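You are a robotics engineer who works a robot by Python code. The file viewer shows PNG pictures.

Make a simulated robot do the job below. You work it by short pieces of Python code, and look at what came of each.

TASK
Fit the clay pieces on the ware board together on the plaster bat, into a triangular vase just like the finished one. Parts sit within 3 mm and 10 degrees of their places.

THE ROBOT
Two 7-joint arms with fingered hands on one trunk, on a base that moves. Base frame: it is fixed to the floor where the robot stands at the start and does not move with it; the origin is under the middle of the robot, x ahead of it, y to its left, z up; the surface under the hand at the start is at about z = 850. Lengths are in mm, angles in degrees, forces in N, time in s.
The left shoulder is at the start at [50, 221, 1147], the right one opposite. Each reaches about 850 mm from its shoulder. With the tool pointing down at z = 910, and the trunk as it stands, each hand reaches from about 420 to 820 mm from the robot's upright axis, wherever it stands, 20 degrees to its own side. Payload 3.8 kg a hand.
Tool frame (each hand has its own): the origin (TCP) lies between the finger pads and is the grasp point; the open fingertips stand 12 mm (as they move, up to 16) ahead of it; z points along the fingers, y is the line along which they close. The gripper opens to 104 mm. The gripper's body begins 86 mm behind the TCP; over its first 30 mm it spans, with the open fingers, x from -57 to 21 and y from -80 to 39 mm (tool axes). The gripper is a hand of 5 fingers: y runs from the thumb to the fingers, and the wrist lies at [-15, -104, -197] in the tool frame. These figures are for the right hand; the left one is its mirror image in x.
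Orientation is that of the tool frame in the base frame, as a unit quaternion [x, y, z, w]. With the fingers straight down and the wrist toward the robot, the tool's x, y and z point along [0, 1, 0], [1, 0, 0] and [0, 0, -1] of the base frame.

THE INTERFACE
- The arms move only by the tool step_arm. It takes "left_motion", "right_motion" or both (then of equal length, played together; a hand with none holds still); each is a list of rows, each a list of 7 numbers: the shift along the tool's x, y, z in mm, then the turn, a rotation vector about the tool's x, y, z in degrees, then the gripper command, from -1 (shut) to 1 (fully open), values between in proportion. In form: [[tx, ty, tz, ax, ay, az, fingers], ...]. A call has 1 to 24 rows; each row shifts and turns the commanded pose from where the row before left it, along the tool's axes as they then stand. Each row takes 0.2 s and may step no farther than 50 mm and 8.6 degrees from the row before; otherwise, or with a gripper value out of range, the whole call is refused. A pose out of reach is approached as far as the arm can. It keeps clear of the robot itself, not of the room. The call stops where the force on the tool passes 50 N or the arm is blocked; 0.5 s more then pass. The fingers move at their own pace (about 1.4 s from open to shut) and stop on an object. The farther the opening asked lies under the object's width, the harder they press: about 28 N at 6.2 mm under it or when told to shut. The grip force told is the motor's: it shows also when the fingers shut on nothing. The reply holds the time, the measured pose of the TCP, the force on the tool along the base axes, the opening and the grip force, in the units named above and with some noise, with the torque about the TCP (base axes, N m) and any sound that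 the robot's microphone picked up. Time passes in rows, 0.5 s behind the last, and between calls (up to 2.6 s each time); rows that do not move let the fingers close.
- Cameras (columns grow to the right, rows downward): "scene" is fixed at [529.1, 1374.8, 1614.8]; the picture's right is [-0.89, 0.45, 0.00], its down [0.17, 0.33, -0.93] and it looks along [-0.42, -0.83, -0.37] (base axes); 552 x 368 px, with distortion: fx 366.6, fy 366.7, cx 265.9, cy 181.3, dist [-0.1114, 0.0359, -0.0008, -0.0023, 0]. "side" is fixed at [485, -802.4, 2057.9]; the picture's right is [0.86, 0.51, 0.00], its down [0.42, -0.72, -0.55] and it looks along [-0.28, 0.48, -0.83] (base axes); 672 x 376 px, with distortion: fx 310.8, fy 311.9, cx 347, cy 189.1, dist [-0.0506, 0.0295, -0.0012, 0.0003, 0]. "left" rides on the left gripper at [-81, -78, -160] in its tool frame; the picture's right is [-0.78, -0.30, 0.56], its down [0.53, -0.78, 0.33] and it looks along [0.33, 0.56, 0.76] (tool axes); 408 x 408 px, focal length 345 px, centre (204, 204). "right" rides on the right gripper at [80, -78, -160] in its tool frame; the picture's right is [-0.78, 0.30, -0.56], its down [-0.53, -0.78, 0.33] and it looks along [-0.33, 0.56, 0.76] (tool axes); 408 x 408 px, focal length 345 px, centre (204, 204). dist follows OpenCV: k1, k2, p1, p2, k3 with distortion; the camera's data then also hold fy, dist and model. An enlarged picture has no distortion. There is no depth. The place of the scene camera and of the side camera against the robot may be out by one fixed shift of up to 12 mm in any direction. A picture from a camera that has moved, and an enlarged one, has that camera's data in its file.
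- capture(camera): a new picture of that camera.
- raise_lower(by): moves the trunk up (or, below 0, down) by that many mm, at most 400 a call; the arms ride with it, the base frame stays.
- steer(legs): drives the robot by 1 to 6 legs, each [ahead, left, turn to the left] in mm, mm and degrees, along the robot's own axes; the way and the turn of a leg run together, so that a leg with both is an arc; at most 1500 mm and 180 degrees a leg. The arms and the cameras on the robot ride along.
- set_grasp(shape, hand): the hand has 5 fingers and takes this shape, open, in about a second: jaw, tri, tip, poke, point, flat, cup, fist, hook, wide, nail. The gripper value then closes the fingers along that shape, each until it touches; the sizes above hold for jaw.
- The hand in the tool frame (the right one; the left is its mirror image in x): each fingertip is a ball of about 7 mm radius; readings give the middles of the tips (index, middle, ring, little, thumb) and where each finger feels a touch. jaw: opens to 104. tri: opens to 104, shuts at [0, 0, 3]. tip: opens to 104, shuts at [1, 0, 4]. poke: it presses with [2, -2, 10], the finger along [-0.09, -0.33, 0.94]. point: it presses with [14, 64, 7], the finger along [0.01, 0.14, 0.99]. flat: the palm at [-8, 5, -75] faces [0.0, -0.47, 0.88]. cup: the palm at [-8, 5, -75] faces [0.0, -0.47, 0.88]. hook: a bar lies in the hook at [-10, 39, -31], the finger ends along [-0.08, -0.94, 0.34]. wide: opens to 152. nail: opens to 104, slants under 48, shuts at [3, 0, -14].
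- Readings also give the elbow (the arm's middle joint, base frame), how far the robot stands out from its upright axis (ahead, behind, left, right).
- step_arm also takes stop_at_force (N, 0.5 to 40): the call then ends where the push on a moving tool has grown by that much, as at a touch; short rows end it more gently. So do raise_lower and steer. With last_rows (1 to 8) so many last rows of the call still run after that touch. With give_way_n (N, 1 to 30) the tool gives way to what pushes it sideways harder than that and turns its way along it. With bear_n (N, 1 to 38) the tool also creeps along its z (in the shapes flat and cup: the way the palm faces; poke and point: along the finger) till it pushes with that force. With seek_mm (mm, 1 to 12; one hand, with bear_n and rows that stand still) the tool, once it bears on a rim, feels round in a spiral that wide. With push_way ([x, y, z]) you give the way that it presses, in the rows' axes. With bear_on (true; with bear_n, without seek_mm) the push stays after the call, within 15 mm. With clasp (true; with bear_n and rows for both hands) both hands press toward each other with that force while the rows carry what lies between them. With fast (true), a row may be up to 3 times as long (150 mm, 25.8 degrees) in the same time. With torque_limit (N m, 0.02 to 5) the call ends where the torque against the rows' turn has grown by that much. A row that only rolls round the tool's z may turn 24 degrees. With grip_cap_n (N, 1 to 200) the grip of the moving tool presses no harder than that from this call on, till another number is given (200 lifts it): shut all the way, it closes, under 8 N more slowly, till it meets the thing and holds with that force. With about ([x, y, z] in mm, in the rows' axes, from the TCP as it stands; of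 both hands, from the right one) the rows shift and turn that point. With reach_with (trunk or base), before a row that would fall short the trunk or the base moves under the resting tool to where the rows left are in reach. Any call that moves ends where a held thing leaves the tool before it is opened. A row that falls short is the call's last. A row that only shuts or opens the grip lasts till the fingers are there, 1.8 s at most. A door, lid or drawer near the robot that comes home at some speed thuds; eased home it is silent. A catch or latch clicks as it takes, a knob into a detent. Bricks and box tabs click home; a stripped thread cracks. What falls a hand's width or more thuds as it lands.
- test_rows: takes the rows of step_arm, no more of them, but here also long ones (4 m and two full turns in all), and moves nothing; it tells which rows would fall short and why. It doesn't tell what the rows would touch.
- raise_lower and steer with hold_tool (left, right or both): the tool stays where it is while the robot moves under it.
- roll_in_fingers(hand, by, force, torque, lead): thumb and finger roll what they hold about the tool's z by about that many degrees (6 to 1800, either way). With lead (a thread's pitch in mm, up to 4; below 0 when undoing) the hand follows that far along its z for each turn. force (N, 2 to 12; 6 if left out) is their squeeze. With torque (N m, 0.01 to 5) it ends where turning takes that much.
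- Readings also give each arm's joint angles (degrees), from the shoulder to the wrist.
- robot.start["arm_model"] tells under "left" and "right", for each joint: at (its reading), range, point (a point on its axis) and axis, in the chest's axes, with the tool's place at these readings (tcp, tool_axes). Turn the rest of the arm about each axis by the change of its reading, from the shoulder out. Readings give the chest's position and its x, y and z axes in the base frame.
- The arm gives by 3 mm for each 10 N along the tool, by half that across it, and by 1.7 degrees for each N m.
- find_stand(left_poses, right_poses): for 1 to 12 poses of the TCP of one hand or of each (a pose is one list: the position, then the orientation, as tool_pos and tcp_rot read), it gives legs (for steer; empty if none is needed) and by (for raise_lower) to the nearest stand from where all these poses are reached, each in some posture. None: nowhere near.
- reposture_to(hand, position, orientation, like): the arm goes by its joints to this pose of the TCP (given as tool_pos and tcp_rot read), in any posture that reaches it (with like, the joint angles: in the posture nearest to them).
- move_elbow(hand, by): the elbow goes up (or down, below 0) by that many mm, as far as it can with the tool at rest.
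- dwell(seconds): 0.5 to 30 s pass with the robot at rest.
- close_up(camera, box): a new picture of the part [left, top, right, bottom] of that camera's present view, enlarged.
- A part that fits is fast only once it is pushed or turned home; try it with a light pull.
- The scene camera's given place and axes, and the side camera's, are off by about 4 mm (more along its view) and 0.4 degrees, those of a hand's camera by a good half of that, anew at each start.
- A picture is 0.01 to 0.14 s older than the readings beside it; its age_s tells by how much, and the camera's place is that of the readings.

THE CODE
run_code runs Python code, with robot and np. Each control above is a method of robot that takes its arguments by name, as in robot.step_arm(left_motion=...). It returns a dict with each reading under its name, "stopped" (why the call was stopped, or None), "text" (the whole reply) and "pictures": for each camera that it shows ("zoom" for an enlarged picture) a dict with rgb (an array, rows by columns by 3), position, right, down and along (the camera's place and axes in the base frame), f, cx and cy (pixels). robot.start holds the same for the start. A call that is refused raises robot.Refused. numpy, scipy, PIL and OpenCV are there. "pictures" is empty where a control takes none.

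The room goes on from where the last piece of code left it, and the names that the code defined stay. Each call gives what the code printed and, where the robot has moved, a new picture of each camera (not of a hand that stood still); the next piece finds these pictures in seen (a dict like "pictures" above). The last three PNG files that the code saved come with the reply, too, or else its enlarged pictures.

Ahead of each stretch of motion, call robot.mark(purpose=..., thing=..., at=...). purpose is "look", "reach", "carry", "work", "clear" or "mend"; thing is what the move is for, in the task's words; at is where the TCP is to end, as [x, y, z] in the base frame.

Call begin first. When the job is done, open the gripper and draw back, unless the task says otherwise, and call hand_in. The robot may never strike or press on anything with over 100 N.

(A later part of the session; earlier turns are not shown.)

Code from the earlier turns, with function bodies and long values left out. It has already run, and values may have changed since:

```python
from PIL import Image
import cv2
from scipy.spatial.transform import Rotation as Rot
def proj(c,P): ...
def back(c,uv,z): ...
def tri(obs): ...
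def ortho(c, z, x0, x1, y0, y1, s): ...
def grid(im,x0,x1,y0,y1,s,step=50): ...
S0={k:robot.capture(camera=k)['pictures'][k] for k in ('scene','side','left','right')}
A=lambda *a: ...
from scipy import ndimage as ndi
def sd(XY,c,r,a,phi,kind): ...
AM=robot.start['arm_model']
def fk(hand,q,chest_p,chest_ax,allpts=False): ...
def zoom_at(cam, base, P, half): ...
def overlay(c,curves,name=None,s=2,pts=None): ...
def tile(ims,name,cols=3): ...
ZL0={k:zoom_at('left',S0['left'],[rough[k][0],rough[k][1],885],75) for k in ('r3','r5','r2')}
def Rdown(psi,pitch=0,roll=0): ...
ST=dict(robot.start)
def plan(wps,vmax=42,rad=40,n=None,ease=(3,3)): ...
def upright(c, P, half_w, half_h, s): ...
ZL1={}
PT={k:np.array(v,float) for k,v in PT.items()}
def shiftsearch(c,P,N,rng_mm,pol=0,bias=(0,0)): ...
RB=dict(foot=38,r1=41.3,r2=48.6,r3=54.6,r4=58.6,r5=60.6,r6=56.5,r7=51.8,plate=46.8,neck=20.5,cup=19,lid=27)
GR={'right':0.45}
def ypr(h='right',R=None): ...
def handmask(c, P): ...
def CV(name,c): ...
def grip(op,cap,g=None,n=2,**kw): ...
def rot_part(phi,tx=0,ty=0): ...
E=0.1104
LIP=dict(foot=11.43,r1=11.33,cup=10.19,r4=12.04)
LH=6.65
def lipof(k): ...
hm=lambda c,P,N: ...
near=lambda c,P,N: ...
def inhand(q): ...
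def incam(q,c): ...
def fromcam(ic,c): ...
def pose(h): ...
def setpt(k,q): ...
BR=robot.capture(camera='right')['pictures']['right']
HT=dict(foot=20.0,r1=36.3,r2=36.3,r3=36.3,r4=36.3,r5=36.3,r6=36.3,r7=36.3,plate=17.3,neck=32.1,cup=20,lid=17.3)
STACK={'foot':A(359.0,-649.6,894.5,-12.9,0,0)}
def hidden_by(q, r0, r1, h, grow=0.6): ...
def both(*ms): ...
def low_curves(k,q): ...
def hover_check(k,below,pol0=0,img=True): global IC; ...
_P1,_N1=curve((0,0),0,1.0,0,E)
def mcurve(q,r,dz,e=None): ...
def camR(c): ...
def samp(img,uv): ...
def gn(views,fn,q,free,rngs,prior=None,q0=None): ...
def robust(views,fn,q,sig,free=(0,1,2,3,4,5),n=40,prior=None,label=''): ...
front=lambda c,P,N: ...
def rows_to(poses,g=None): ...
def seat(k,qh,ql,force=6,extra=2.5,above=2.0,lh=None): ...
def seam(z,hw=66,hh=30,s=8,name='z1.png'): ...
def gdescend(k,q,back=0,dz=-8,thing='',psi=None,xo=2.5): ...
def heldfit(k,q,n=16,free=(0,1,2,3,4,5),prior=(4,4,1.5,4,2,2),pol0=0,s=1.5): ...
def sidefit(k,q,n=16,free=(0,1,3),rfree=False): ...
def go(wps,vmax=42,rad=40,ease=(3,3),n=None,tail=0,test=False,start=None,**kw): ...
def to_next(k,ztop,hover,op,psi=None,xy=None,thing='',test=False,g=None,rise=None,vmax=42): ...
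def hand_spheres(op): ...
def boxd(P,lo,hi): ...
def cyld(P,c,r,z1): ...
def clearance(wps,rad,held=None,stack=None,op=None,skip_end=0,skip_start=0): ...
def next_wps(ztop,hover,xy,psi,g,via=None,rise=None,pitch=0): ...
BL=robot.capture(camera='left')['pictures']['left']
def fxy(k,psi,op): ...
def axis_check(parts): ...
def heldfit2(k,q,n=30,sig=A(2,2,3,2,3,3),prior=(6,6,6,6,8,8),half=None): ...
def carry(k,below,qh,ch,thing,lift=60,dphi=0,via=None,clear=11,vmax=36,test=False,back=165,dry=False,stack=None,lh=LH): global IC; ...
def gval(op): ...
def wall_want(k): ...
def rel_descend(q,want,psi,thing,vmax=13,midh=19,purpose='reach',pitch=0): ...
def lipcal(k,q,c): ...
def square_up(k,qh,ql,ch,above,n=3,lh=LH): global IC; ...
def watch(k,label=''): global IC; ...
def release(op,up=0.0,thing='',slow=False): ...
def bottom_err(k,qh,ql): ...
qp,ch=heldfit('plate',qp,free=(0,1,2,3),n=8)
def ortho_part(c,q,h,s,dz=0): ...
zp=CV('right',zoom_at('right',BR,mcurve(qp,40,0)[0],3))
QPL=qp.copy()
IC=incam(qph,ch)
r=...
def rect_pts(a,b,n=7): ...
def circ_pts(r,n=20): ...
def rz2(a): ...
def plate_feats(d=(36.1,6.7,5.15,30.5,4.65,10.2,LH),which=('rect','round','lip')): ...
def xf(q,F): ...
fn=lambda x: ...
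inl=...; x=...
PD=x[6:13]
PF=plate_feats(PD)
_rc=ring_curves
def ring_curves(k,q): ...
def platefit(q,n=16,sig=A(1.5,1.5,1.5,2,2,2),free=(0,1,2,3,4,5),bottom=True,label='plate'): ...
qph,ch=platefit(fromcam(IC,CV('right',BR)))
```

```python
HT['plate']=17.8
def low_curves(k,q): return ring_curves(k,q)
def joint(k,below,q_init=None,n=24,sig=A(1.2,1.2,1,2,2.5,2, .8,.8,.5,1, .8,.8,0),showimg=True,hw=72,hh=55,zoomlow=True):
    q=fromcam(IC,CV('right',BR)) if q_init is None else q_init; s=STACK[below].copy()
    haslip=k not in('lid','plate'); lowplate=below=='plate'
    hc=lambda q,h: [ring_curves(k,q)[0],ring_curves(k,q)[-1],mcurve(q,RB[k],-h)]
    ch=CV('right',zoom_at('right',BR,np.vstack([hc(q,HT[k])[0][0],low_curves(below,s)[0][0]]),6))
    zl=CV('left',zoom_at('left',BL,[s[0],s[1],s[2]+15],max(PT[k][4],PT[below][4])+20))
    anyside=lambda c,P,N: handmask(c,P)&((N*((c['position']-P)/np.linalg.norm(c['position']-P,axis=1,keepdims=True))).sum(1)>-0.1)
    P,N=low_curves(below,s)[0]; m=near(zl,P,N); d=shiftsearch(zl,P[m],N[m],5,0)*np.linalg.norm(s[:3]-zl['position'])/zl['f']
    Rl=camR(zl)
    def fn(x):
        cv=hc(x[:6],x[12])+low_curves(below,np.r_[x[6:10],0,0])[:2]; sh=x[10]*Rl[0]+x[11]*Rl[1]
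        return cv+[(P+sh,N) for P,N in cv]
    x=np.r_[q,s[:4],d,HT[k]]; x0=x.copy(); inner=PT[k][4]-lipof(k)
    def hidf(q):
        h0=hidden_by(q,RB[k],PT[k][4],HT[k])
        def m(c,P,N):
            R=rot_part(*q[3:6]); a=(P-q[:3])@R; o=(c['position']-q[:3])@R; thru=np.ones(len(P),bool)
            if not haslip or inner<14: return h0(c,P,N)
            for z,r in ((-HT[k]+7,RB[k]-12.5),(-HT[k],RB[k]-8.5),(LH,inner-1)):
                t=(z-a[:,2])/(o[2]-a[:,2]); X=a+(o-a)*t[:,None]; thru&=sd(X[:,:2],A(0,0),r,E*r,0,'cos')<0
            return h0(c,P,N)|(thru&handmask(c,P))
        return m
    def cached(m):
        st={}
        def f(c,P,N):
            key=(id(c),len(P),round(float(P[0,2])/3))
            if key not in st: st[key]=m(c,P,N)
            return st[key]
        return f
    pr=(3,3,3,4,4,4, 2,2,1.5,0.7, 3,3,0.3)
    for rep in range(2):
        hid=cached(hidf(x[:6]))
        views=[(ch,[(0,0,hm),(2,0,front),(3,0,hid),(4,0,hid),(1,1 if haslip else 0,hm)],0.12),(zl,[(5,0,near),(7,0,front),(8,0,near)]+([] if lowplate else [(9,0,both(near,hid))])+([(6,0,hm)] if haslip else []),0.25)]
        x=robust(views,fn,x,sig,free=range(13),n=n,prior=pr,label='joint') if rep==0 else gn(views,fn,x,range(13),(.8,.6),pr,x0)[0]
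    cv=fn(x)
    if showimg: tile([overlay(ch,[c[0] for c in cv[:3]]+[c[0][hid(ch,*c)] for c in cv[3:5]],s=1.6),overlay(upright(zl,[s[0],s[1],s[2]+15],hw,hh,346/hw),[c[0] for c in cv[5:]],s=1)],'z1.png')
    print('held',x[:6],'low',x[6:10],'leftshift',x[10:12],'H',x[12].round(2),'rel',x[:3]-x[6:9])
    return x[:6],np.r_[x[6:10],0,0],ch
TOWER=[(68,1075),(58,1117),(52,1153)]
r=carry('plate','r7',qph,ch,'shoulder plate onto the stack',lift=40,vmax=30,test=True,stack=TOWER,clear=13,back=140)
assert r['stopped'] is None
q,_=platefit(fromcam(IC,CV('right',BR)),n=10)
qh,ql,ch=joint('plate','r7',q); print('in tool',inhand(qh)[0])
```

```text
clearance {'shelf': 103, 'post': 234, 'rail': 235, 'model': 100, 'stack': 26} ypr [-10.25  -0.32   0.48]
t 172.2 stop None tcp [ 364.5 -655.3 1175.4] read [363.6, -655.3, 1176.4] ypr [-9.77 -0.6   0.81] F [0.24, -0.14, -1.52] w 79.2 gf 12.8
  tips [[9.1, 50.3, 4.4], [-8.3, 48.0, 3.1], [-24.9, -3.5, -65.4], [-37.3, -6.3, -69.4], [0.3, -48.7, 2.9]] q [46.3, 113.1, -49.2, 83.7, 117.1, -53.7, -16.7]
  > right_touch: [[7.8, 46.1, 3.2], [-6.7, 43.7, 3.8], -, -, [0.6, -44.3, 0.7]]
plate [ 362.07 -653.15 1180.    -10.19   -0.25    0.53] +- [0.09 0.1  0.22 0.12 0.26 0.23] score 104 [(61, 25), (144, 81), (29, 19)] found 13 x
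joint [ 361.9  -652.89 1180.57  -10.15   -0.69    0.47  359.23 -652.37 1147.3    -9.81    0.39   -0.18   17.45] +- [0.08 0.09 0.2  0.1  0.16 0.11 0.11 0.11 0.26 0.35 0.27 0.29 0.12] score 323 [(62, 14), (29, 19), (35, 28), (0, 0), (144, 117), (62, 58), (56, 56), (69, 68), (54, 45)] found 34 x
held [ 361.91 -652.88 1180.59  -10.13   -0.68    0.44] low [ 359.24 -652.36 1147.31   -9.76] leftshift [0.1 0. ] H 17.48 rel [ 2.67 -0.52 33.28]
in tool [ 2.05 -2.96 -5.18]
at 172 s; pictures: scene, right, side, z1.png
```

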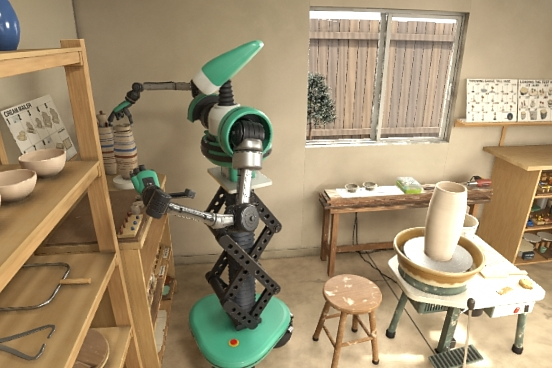

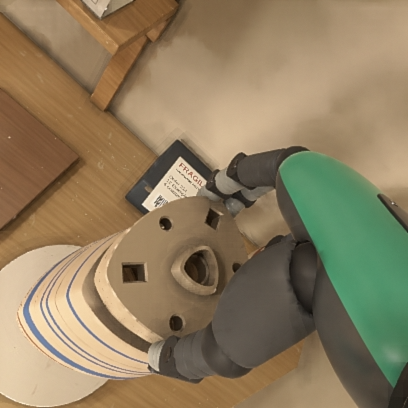

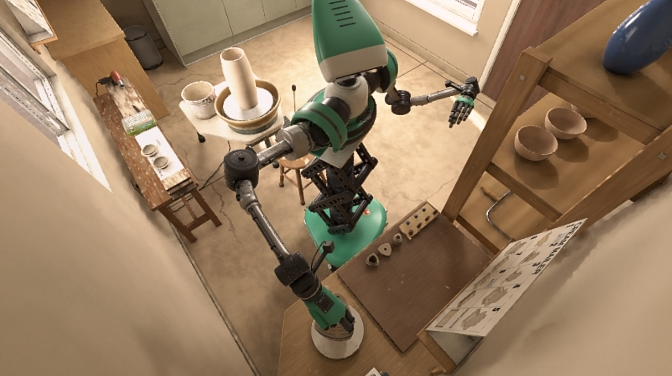

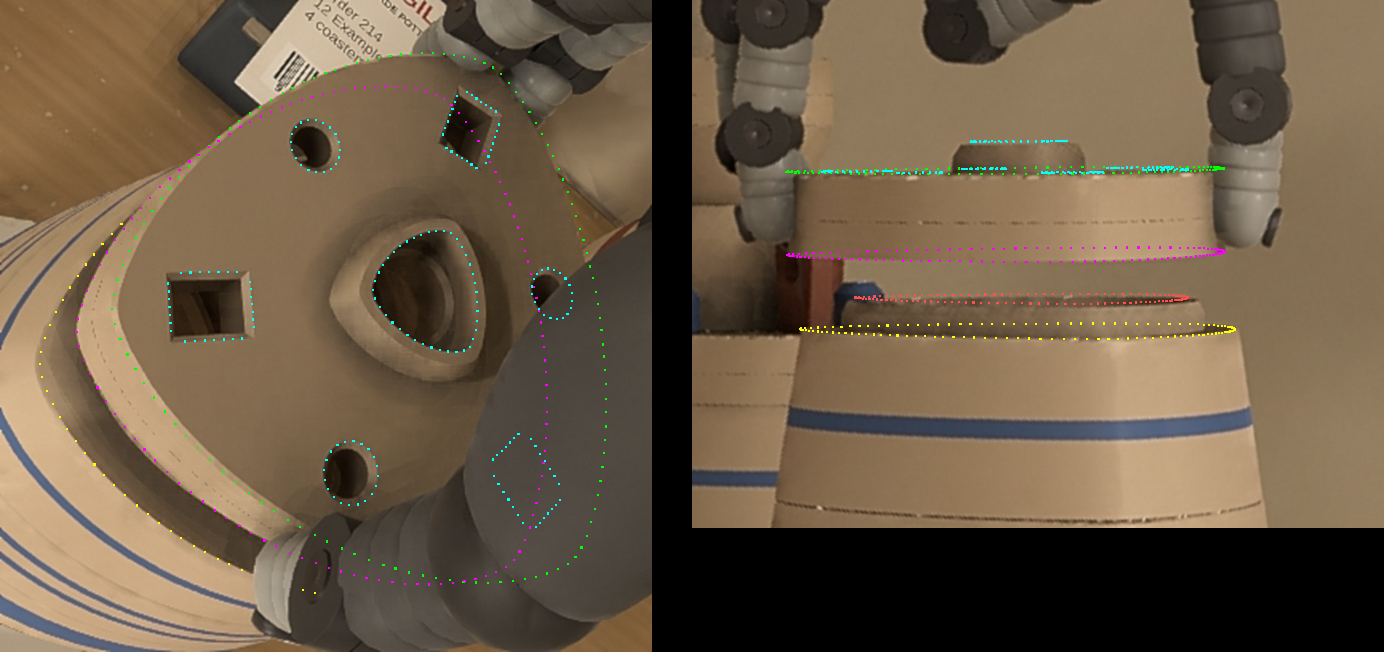

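```python
IC=incam(qh,ch); STACK['r7']=ql.copy(); ql[3]-=0.8
r=seat('plate',qh,ql,force=4,extra=3,above=2.0); seam(1150,hw=66,hh=36,s=7)
```

```text
t 174.4 stop stopped in row 7 (right hand): the force on the tool changed by as much as was asked; the commanded pose now lies on the row's line, as far along as the tool got tcp [ 359.8 -655.5 1159.9] read [360.3, -656.2, 1160.5] ypr [-10.34  -0.77   1.75] F [0.4, 0.9, -0.7] w 81.0 gf 13.4
  tips [[8.7, 49.2, 3.9], [-7.6, 47.5, 3.5], [-25.4, -4.9, -64.7], [-37.3, -6.3, -69.4], [-0.7, -48.7, 3.2]] q [47.7, 113.4, -53.0, 84.6, 118.6, -51.2, -17.4]
  > right_touch: [[6.8, 45.2, 2.9], [-6.6, 43.3, 3.5], -, -, [0.1, -43.8, 1.3]]
  > stopped in row 7 (right hand): the force on the tool changed by as much as was asked; the commanded pose now lies on the row's line, as far along as the tool got
part by rigid grip [ 357.17 -653.07 1165.09  -10.69    0.22    0.1 ] above seat -0.02
at 174 s; pictures: scene, right, side, z1.png
```

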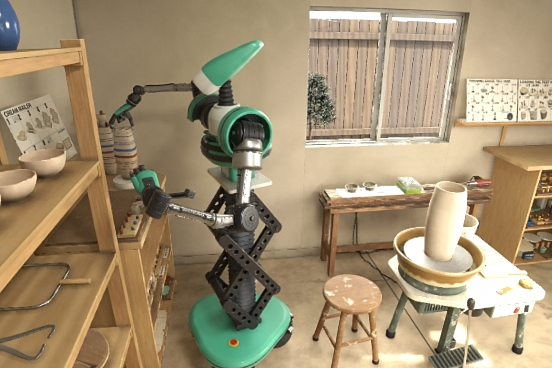

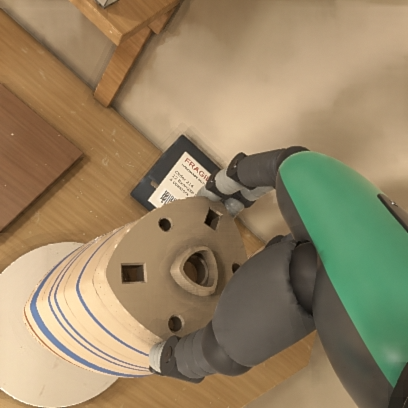

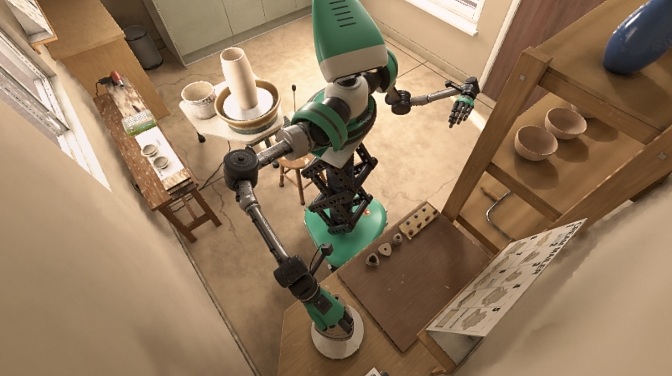

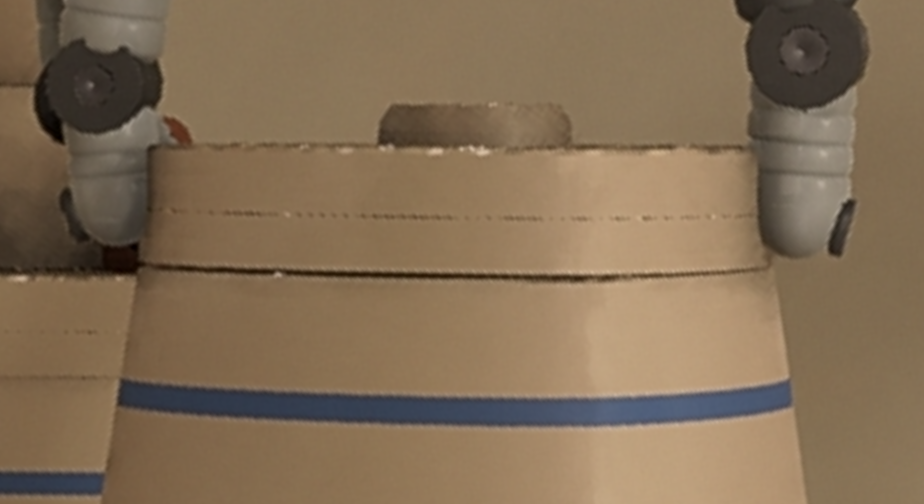

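```python
import inspect,time
Pr=A(440,-100,880)
ims=[]
for cam in ['side','scene']:
    z=CV(cam,zoom_at(cam,S0[cam],Pr,110)); ims.append(Image.fromarray(z['rgb']))
    print(cam,z['rgb'].shape,z['f'])
tile(ims,'z1.png',2)
Image.fromarray(ZL0['rack']['rgb']).resize((816,816)).save('z2.png')
Image.fromarray(ZL1['rack']['rgb']).resize((816,816)).save('z3.png')
```

```text
side (378, 672, 3) 1844.1
scene (372, 552, 3) 2091.5
at 174 s; pictures: z1.png, z2.png, z3.png
```

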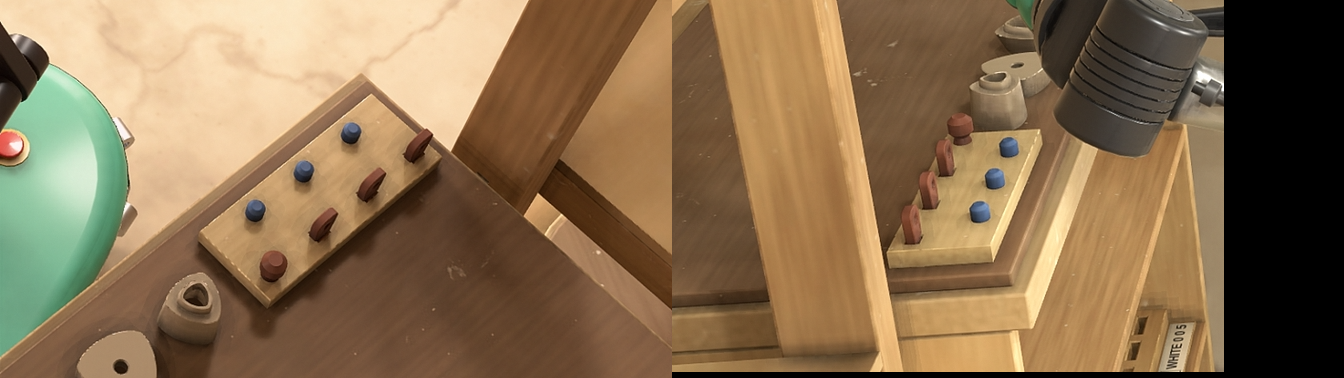

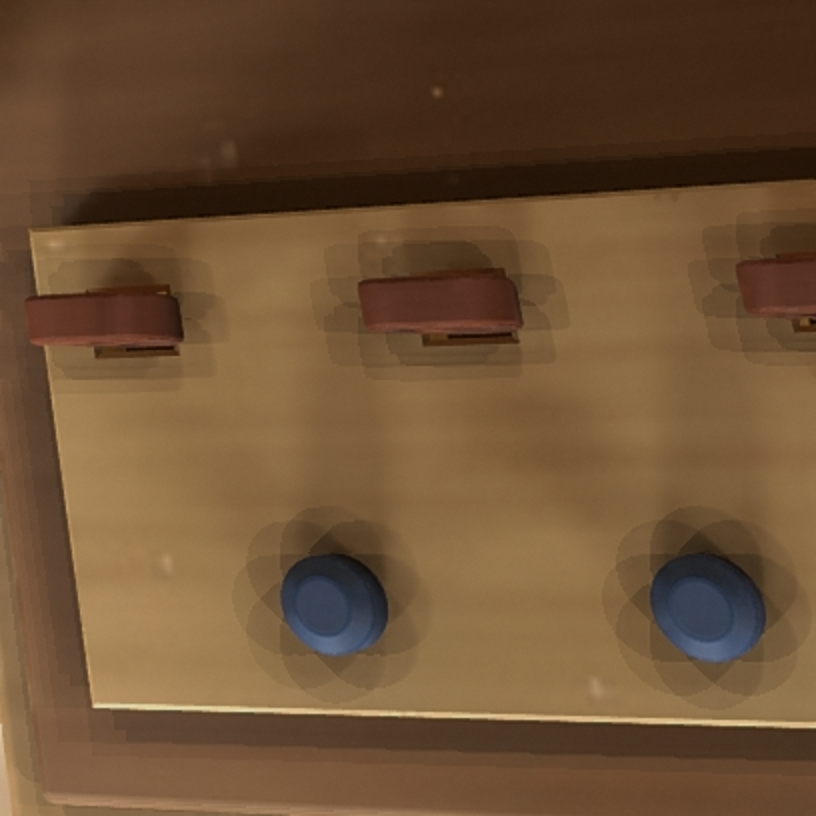

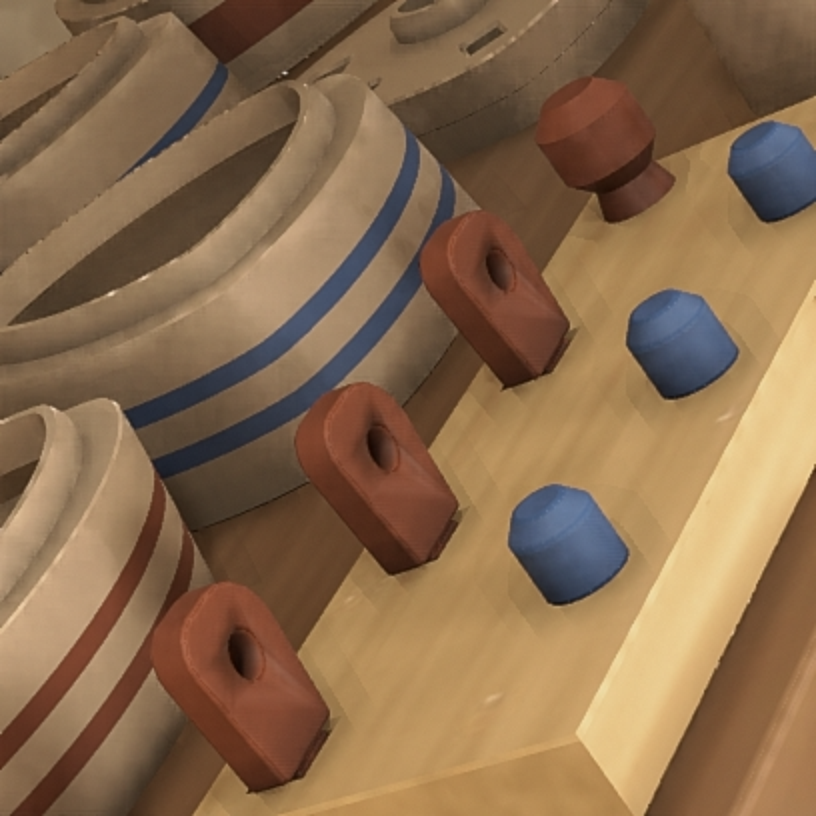

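```python
from scipy.spatial import ConvexHull
from scipy.optimize import least_squares
def lathe(prof,n=48):
    t=np.linspace(0,2*np.pi,n,endpoint=False); return np.vstack([np.c_[r*np.cos(t),r*np.sin(t),np.full(n,z)] for r,z in prof])
def blue(v): return (v[...,2]-v[...,0])/(v[...,2]+v[...,0]+20)
def red(v): return (v[...,0]-1.0*v[...,1])/(v[...,0]+v[...,1]+20)
def hull_obs(c,P,colf,rng,step=2.0,thr=0.012,mask=None):
    # outline of convex point set P; returns index pairs, weights, found uv, normals
    uv=proj(c,P); h=ConvexHull(uv).vertices; a=h; b=np.roll(h,-1); L=np.linalg.norm(uv[b]-uv[a],axis=1); s=np.r_[0,np.cumsum(L)]
    u=np.arange(0,s[-1],step); i=np.searchsorted(s,u,side='right')-1; f=(u-s[i])/L[i]; ia,ib=a[i],b[i]
    X=uv[ia]*(1-f[:,None])+uv[ib]*f[:,None]; t=(uv[ib]-uv[ia])/L[i][:,None]; n=np.c_[t[:,1],-t[:,0]]
    px=rng*c['f']/np.linalg.norm(P.mean(0)-c['position']); ss=np.arange(-px-3,px+3.01,0.25)
    v=sum(samp(c['rgb'],X[:,None]+k*t[:,None]+ss[None,:,None]*n[:,None]) for k in(-1,0,1))/3
    g=-ndi.gaussian_filter1d(colf(v),4,axis=1,order=1)*4*(np.abs(ss)<=px)
    j=np.clip(g.argmax(1),1,len(ss)-2); k=np.arange(len(X)); ok=g[k,j]>thr
    F=X+ss[j][:,None]*n; H,W=c['rgb'].shape[:2]; ok&=(F[:,0]>4)&(F[:,0]<W-4)&(F[:,1]>4)&(F[:,1]<H-4)
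    if mask is not None: ok&=mask(c,F,n,P[ia]*(1-f[:,None])+P[ib]*f[:,None])
    return ia[ok],ib[ok],f[ok],F[ok],n[ok]
def hullfit(items,x,free=None,rngs=(3,2,1.2,.8,.8),prior=None,quiet=False):
    # items: (cam, fn(x)->points, colour fn, sigma mm, mask)
    x=np.array(x,float); x0=x.copy(); free=list(range(len(x)) if free is None else free)
    for rng in rngs:
        ob=[hull_obs(c,fn(x),cf,rng,mask=mk) for c,fn,cf,sg,mk in items]
        def res(y,parts=False):
            z=x.copy(); z[free]=y; out=[]
            for (c,fn,cf,sg,mk),(ia,ib,f,F,n) in zip(items,ob):
                P=fn(z); X=proj(c,P[ia]*(1-f[:,None])+P[ib]*f[:,None]) if len(ia) else F
                out.append(((X-F)*n).sum(1)*np.linalg.norm(P.mean(0)-c['position'])/c['f']/max(sg,rng/5))
            if parts: return out
            return np.concatenate(out+([2.5*(y-x0[free])/np.array(prior,float)[free]] if prior is not None else []))
        o=least_squares(res,x[free],loss='cauchy',max_nfev=12,x_scale=1.0,diff_step=None); x[free]=o.x
    ps=res(o.x,True); sdv=2.5*np.sqrt(np.diag(np.linalg.pinv(o.jac.T@o.jac)))
    if not quiet: print('fit',x.round(2),'+-',sdv.round(2),[(len(p),int((np.abs(p)<2).sum())) for p in ps])
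    return x,sum(np.exp(-(p/1.6)**2).sum() for p in ps)
def hullpts(c,P,step=3):
    uv=proj(c,P); h=ConvexHull(uv).vertices; out=[]
    for a,b in zip(h,np.roll(h,-1)):
        m=max(1,int(np.linalg.norm(uv[a]-uv[b])/step)); out+=[P[a]+(P[b]-P[a])*k/m for k in range(m)]
    return np.array(out)
RV=dict(side=CV('side',zoom_at('side',S0['side'],Pr,110)),scene=CV('scene',zoom_at('scene',S0['scene'],Pr,110)),l0=CV('left',ZL0['rack']),l1=CV('left',ZL1['rack']))
def blobs(c,colf,thr,amin=80):
    m=colf(c['rgb'].astype(float))>thr; lab,n=ndi.label(m); out=[]
    for i in range(1,n+1):
        yy,xx=np.nonzero(lab==i)
        if len(xx)>amin: out.append((xx.mean()+.5,yy.mean()+.5,len(xx)))
    return np.array(out)
for k,c in RV.items():
    b=blobs(c,blue,0.15); print(k,[(back(c,u[:2],883).round(1)[:2].tolist(),int(u[2])) for u in b])
```

```text
side []
scene [([396.0, -133.5], 220), ([412.8, -87.1], 237), ([429.7, -40.3], 261)]
l0 [([429.2, -44.8], 1077), ([412.3, -92.3], 1489)]
l1 [([392.3, -131.6], 1271), ([480.3, -195.0], 771), ([470.3, -155.6], 321), ([408.5, -84.0], 1634), ([519.4, -177.1], 109), ([425.1, -37.7], 1987)]
at 174 s; pictures: 457_zoom.png, 458_zoom.png
```

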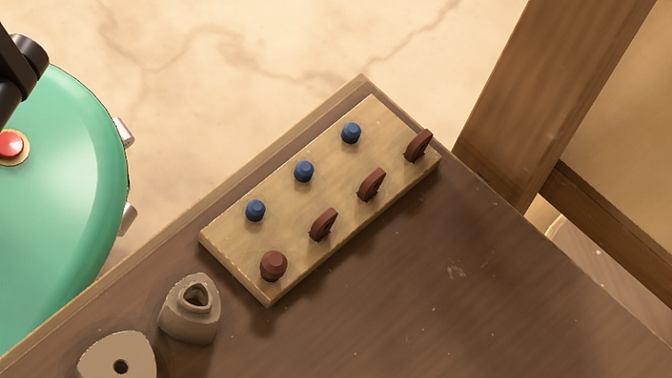

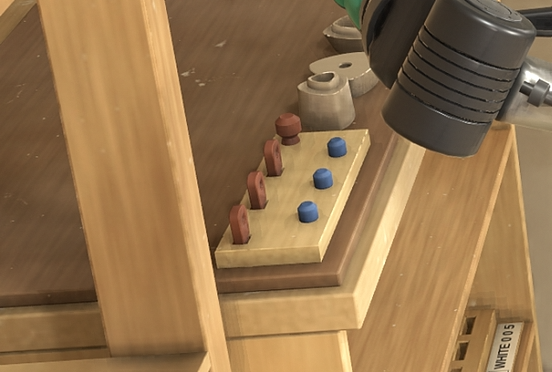

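```python
B={k:blobs(c,blue,0.05 if k=='side' else 0.15,60) for k,c in RV.items()}
S_=[]
for g in [A(430,-43),A(413,-91),A(396,-138)]:
    obs=[]
    for k,c in RV.items():
        d=[np.linalg.norm(back(c,u[:2],883)[:2]-g) for u in B[k]]
        if len(d) and min(d)<12: obs.append((c,B[k][int(np.argmin(d))][:2]))
    P,e=tri(obs); print(P.round(1),np.round(e,2)); S_.append(P)
def studpts(p,d): return lathe([(d[0],0),(d[0],d[1]),(d[2],d[3])])+p
x=np.r_[np.array(S_)[:,:2].ravel(),np.mean(S_,0)[2]-5.5,6.5,8.5,3.8,11.5,np.zeros(8)]
def sfn(i,j,c): return lambda x: studpts(A(x[2*i],x[2*i+1],x[6])+x[11+2*j]*c['right']+x[12+2*j]*c['down'],x[7:11])
items=[(c,sfn(i,j,c),blue,0.2,None) for j,(k,c) in enumerate(RV.items()) for i in range(3) if not(k=='l0' and i==2)]
x,_=hullfit(items,x,prior=[5]*11+[.6,.6,.8,.8,.8,.8,.8,.8])
XS=x.copy()
tile([overlay(upright(c,A(x[2],x[3],x[6]+5),16,16,12) if k!='l0' else c,[hullpts(c,sfn(1,j,c)(x))],s=1) for j,(k,c) in enumerate(RV.items())],'z1.png',4)
```

```text
[428.5 -44.6 880.5] [0.49 0.95 0.84 1.23]
[411.7 -92.2 880.2] [0.23 0.73 0.65 1.14]
[ 394.6 -139.2  880.4] [0.23 0.89 0.78]
fit [ 427.36  -43.88  410.57  -90.74  393.7  -137.59  875.68    6.33    8.51    3.92   11.44    0.67    1.96   -2.46    0.16    0.05   -3.61   -0.02    0.3 ] +- [1.04 0.88 1.01 0.94 0.98 1.05 1.05 0.05 0.25 0.28 0.2  0.7  1.4  1.07 0.9  0.72 1.35 0.72 0.99] [(32, 15), (32, 21), (33, 21), (34, 28), (33, 26), (32, 21), (81, 78), (86, 80), (90, 90), (83, 83), (55, 55)]
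at 174 s; pictures: z1.png
```

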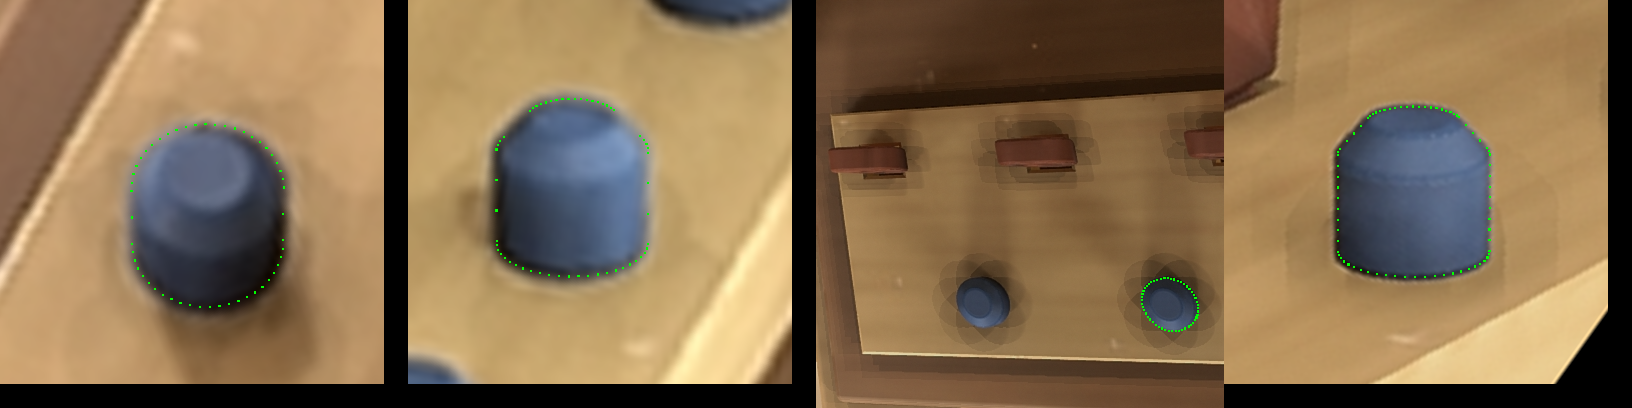

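```python
print(PT['plate'],RB['plate'],HT['plate'])
r=release(104,0,'shoulder plate')
qp,ch=platefit(A(358.7,-652.5,1164.5,-10.6,0,0))
overlay(ch,[xf(qp,PF)[0]]+[c[0] for c in ring_curves('plate',qp)],'z2.png',s=2)
seam(1150,66,30,8)
```

```text
[ 474.04 -347.07  -13.73  877.53   45.97] 45.9 17.8
t 176.1 stop None tcp [ 359.7 -655.7 1159.5] read [360.3, -656.4, 1160.1] ypr [-10.37  -0.77   1.75] F [0.2, 0.51, 0.21] w 102.9 gf 0.0
  tips [[9.3, 57.0, 3.3], [-7.3, 58.8, 4.2], [-25.3, -5.9, -56.8], [-36.6, -8.5, -64.2], [-0.5, -60.4, 0.7]] q [47.6, 113.4, -53.0, 84.6, 118.6, -51.1, -17.4]
plate [ 358.6  -653.93 1160.79  -10.26    0.44   -2.13] +- [0.12 0.12 0.29 0.12 0.27 0.25] score 105 [(70, 48), (144, 75), (12, 2)] found 11 x
at 176 s; pictures: scene, right, side, z2.png, z1.png
```

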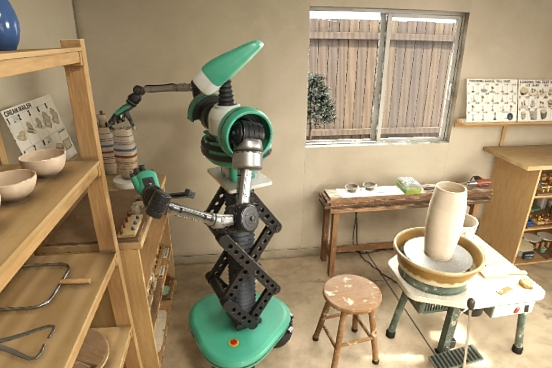

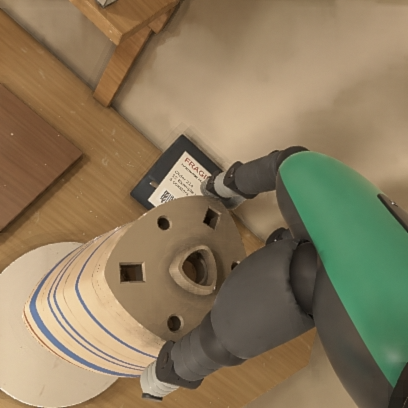

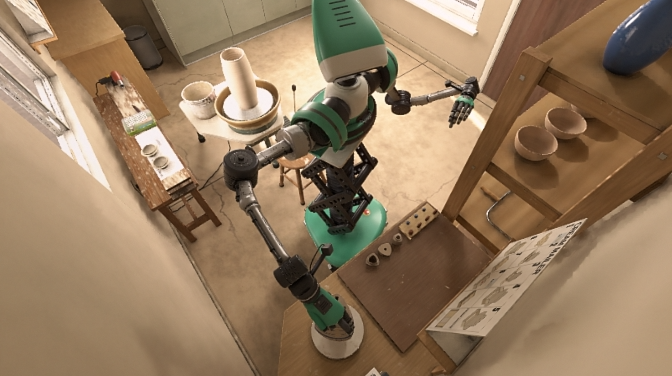

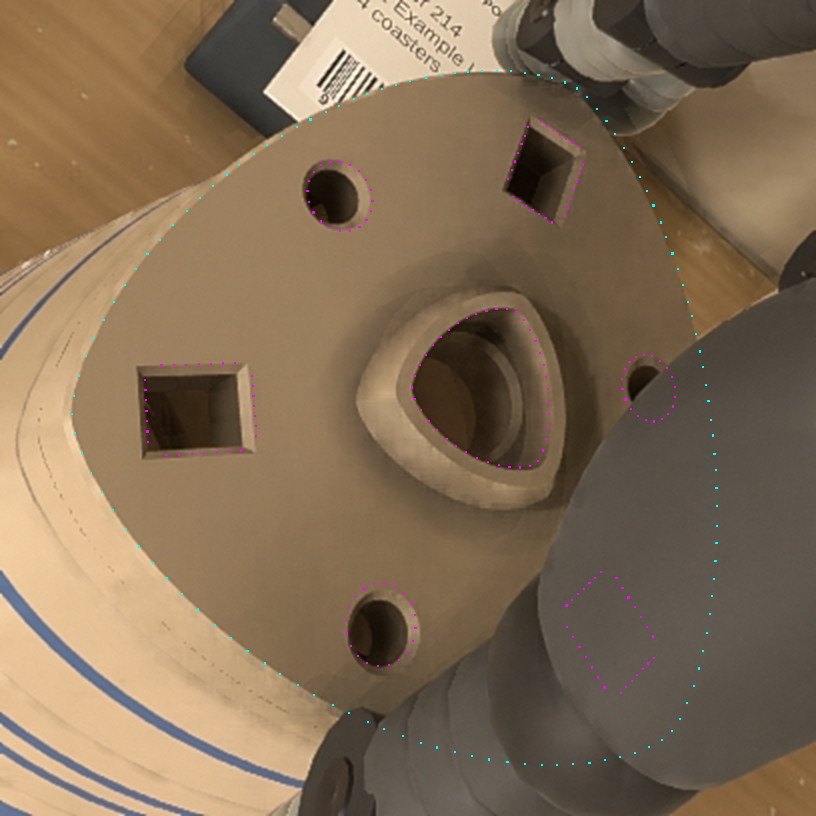

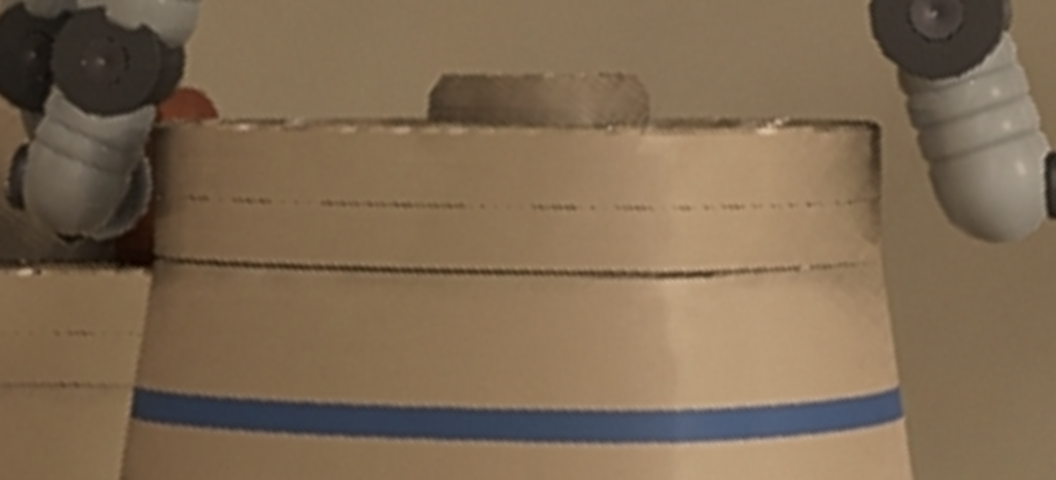

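```python
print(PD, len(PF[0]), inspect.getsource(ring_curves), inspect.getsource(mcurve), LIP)
CH_PL=ch
u=ortho(ch,1164.5,300,420,-712,-592,8); Image.fromarray(u).save('z2.png')
```

```text
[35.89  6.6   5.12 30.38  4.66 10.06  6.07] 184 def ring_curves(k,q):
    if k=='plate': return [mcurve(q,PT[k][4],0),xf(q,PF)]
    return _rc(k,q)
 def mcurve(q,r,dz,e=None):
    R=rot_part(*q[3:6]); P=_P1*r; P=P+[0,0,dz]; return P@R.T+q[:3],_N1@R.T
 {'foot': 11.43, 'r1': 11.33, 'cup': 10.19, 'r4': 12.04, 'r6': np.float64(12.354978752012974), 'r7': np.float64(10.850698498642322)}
at 176 s; pictures: z2.png
```

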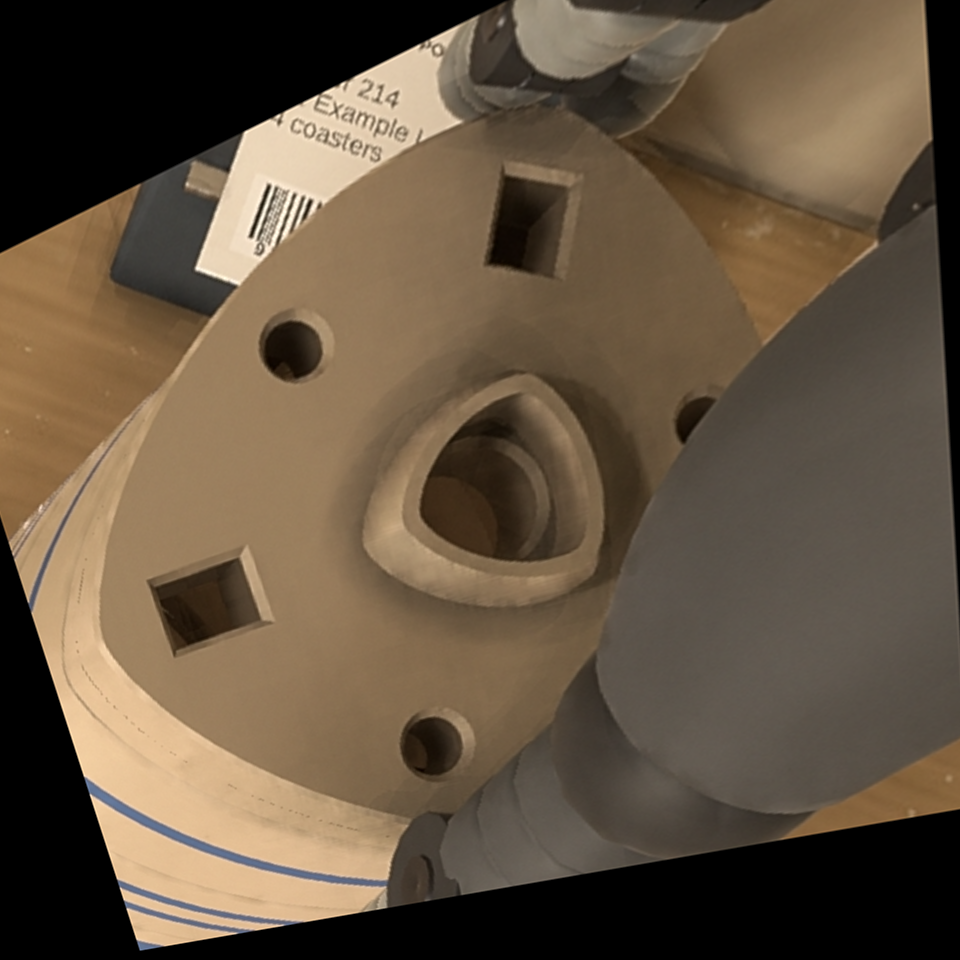

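```python
def platefit2(q,ch,n=24,sig=A(1.5,1.5,1,1.5,0,0),free=(0,1,2,3),mask=hm,which=('rect','round','lip'),outline=True,prior=(5,5,2,2,1,1)):
    F=plate_feats(tuple(PD),which); fn=lambda q:[xf(q,F),mcurve(q,PT['plate'][4],0)]
    return robust([(ch,[(0,0,mask)]+([(1,0,mask)] if outline else []),0.12)],fn,q,sig,n=n,free=free,prior=prior,label='plate')
q0=A(357.3,-652.3,1164.5,-10.4,0,0)
qa=platefit2(q0,ch); qb=platefit2(q0,ch,outline=False); qc=platefit2(qb,ch,outline=False,free=range(6),sig=A(.3,.3,.3,.3,.3,.3))
overlay(ch,[xf(qb,PF)[0],mcurve(qb,45.97,0)[0]],'z2.png',s=2)
```

```text
plate [ 356.83 -652.24 1164.56  -10.51    0.      0.  ] +- [0.1  0.11 0.24 0.1 ] score 110 [(140, 120), (63, 22)] found 1 x
plate [ 356.66 -651.95 1165.21  -10.48    0.      0.  ] +- [0.11 0.13 0.27 0.1 ] score 103 [(142, 118)] found 32 x
plate [ 356.76 -652.01 1165.02  -10.38    0.16   -0.35] +- [0.15 0.17 0.34 0.13 0.31 0.25] score 108 [(141, 120)] found 36 x
at 176 s; pictures: z2.png
```

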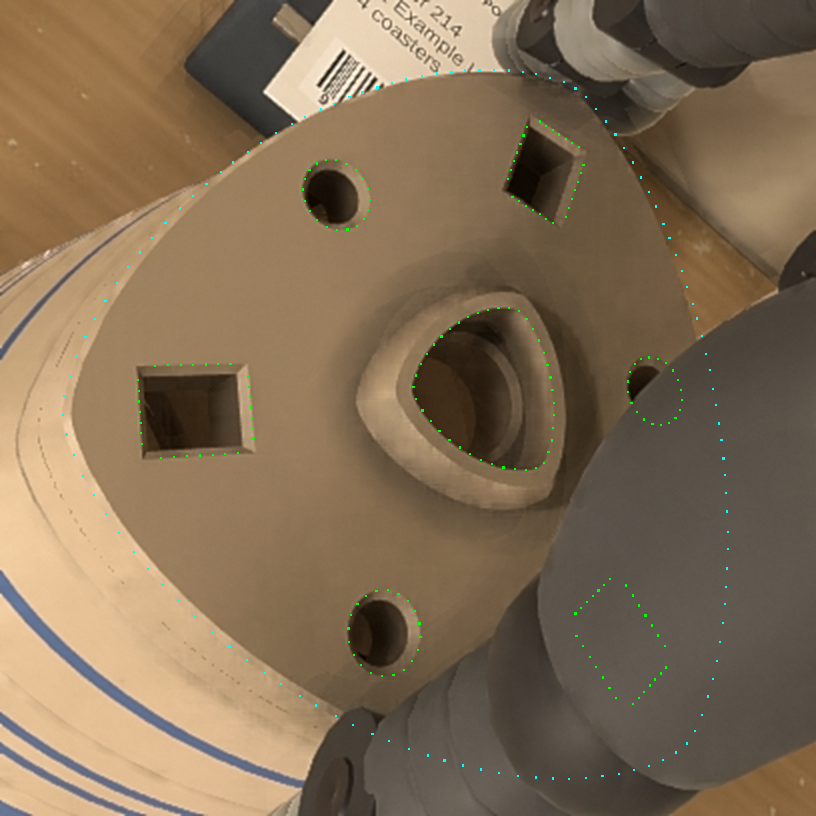

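```python
PT['plate'][4]=45.5
STACK['plate']=A(357.3,-652.2,1164.6,-10.5,0,0)
ZR=875.6
STUD=[A(394.4,-138.8,ZR),A(411.3,-91.8,ZR),A(428.1,-44.5,ZR)]
TOWER=[(68,1075),(58,1117),(52,1172)]
wps,rad=next_wps(1164.6,ZR+12+11+7,STUD[0][:2],-20,gval(22),rise=1202)
print([ (w[0].round(),ypr(R=w[1]).round(),round(w[2],2)) for w in wps]); print(clearance(wps,rad,stack=TOWER,op=104))
p,R=pose('right'); rows,P,_=plan([(p,R,GR['right'])]+wps,40,rad); print(len(rows),P.round()[::2]); print(robot.test_rows(right_motion=rows)['text'][:400])
```

```text
[(array([ 360., -656., 1206.]), array([-10.,  -1.,   2.]), 1.0), (array([ 370., -501., 1202.]), array([-13.,  -1.,   1.]), 0.21), (array([ 389., -137.,  934.]), array([-20.,   0.,   0.]), -0.58), (array([ 394., -139.,  906.]), array([-20.,   0.,   0.]), -0.58)]
{'shelf': 142, 'post': 120, 'rail': 121, 'model': 97, 'stack': 22}
20 [[ 360. -656. 1159.]
 [ 360. -656. 1190.]
 [ 364. -592. 1204.]
 [ 369. -515. 1198.]
 [ 373. -447. 1163.]
 [ 376. -385. 1117.]
 [ 379. -323. 1071.]
 [ 382. -260. 1025.]
 [ 386. -198.  979.]
 [ 389. -143.  933.]
 [ 394. -139.  906.]]
right hand would fall short: row 18, 19, 20 (row 18: joint 1, 2 at its end (1 is at the shoulder); short by 5.0 mm and 0.0 degrees; another posture of the arm reaches the last pose; with reach_with the robot looks for a place from which the rows are in reach)
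right fingertips at the last pose, as now bent (base frame): [[452.0, -151.0, 902.0], [448.0, -168.0, 901.0], [381.0, -161.0, 962.0], [375.0
at 176 s; pictures: scene, side
```

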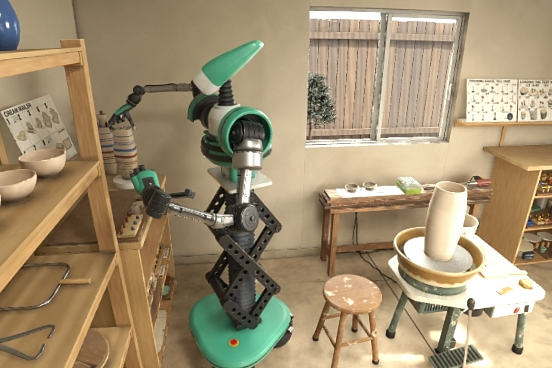

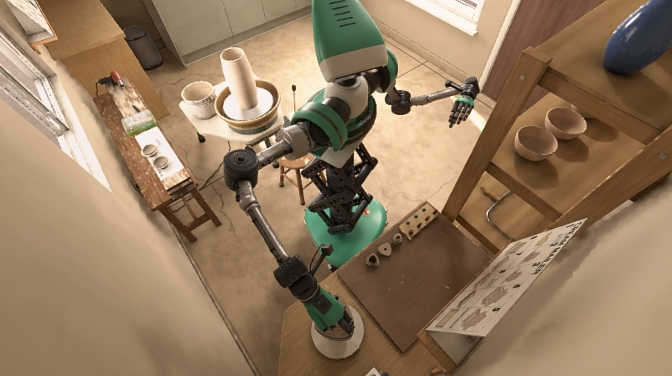

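```python
cp=A(*ST['chest position']); ca=ST['chest axes']; RG=np.array(AM['right']['range'])
def family(P,R,cp=cp,q3s=range(-90,61,15),q0=(30,60,-30,100,30,-60,40)):
    out=[]; q=np.array(q0,float)
    for q3 in q3s:
        def f(y):
            q=np.r_[y[:2],q3,y[2:]]; p,r=fk('right',q,cp,ca); return np.r_[p-P,Rot.from_matrix(R.T@r).as_rotvec(degrees=True)*5]
        s=least_squares(f,np.delete(q,2)); q=np.r_[s.x[:2],q3,s.x[2:]]
        if np.linalg.norm(s.fun)<0.5: out.append((q.round(),round(float(np.minimum(q-RG[:,0],RG[:,1]-q).min())),fk('right',q,cp,ca,True)[2][3].round()))
    return out
for P,psi in [(A(394,-139,887),-20),(A(394,-139,887),20),(A(428,-44,887),-20),(A(476,-32,895),-20)]:
    print(P,psi)
    for o in family(P,Rdown(psi)): print('   ',*o)
rows_t=rows; print(robot.test_rows(right_motion=rows)['text'])
```

```text
[ 394. -139.  887.] -20
    [ 55.  49. -90. 122.  18. -86. 101.] 22 [ 191. -422. 1158.]
    [ 41.  48. -75. 122.  13. -88.  92.] 22 [ 162. -418. 1121.]
    [ 27.  44. -60. 122.   6. -90.  83.] 22 [ 129. -404. 1084.]
    [ 13.  35. -45. 122.  -2. -90.  71.] 22 [  87. -373. 1043.]
    [ -1.  20. -30. 122. -14. -87.  53.] 22 [  33. -306. 1004.]
    [-12.  -8. -15. 122. -29. -77.  27.] 15 [ -23. -171.  999.]
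    [-18. -46.   0. 122. -41. -57.  -3.] -23 [ -21.  -10. 1085.]
    [-12. -69.  15. 122. -42. -43. -23.] -46 [  19.   48. 1169.]
    [ -1. -77.  30. 122. -41. -37. -32.] -54 [  40.   60. 1205.]
    [ 13. -80.  45. 122. -39. -35. -37.] -57 [  52.   63. 1222.]
    [ 27. -82.  60. 122. -38. -33. -41.] -59 [  59.   64. 1232.]
[ 394. -139.  887.] 20
    [ 56.  61. -90. 123.  24. -52.  62.] 21 [ 153. -464. 1189.]
    [ 42.  61. -75. 123.  24. -54.  55.] 21 [ 134. -462. 1162.]
    [ 29.  58. -60. 123.  24. -57.  48.] 21 [ 112. -454. 1133.]
    [ 15.  52. -45. 123.  23. -61.  38.] 21 [  86. -438. 1098.]
    [  3.  40. -30. 123.  21. -65.  25.] 21 [  50. -400. 1054.]
    [ -7.  19. -15. 123.  15. -72.   4.] 21 [   5. -311. 1006.]
    [-11. -14.   0. 123.   3. -76. -27.] 9 [ -16. -152. 1002.]
    [ -7. -43.  15. 123.  -9. -75. -54.] -20 [  14.  -28. 1064.]
    [  3. -58.  30. 123. -14. -72. -70.] -35 [  48.   19. 1120.]
    [ 15. -66.  45. 123. -17. -70. -79.] -43 [  72.   36. 1156.]
    [ 29. -70.  60. 123. -19. -68. -84.] -47 [  88.   43. 1180.]
[428. -44. 887.] -20
    [ 58.  29. -90. 107.  21. -91. 102.] 24 [ 244. -337. 1137.]
    [ 44.  27. -75. 107.  11. -94.  91.] 21 [ 208. -330. 1089.]
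    [ 30.  22. -60. 107.  -1. -95.  78.] 20 [ 163. -307. 1045.]
    [ 16.  11. -45. 107. -15. -93.  63.] 22 [ 109. -259. 1008.]
    [  2.  -6. -30. 107. -32. -85.  45.] 17 [  47. -175.  997.]
    [-10. -33. -15. 107. -50. -67.  24.] -10 [  -0.  -55. 1044.]
    [-15. -63.   0. 107. -63. -45.   7.] -40 [   7.   38. 1148.]
    [-10. -77.  15. 107. -68. -32.  -2.] -54 [  32.   62. 1210.]
    [  2. -82.  30. 107. -69. -28.  -6.] -59 [  44.   66. 1232.]
    [ 16. -84.  45. 107. -69. -26.  -8.] -61 [  50.   67. 1243.]
    [ 30. -85.  60. 107. -69. -24.  -9.] -62 [  54.   67. 1249.]
[476. -32. 895.] -20
    [ 63.  24. -90.  97.  26. -86.  99.] 29 [ 263. -315. 1152.]
    [ 50.  23. -75.  97.  15. -90.  88.] 25 [ 232. -308. 1104.]
    [ 37.  18. -60.  97.   3. -92.  76.] 23 [ 195. -285. 1059.]
    [ 24.   8. -45.  97. -12. -91.  63.] 24 [ 149. -242. 1023.]
    [ 13.  -7. -30.  97. -28. -85.  47.] 16 [  99. -172. 1007.]
    [  4. -27. -15.  97. -45. -73.  30.] -4 [  57.  -81. 1030.]
    [  0. -49.   0.  97. -59. -58.  17.] -26 [  44.   -2. 1092.]
    [  4. -64.  15.  97. -68. -45.  10.] -41 [  52.   37. 1151.]
    [ 13. -72.  30.  97. -73. -38.   6.] -49 [  63.   51. 1187.]
    [ 24. -76.  45.  97. -76. -34.   4.] -53 [  72.   57. 1209.]
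    [ 37. -78.  60.  97. -78. -31.   2.] -55 [  79.   59. 1224.]
right hand would fall short: row 18, 19, 20 (row 18: joint 1, 2 at its end (1 is at the shoulder); short by 5.0 mm and 0.0 degrees; another posture of the arm reaches the last pose; with reach_with the robot looks for a place from which the rows are in reach)
right fingertips at the last pose, as now bent (base frame): [[452.0, -151.0, 902.0], [448.0, -168.0, 901.0], [381.0, -161.0, 962.0], [375.0, -172.0, 968.0], [339.0, -120.0, 904.0]]
at 176 s; pictures: scene, side
```

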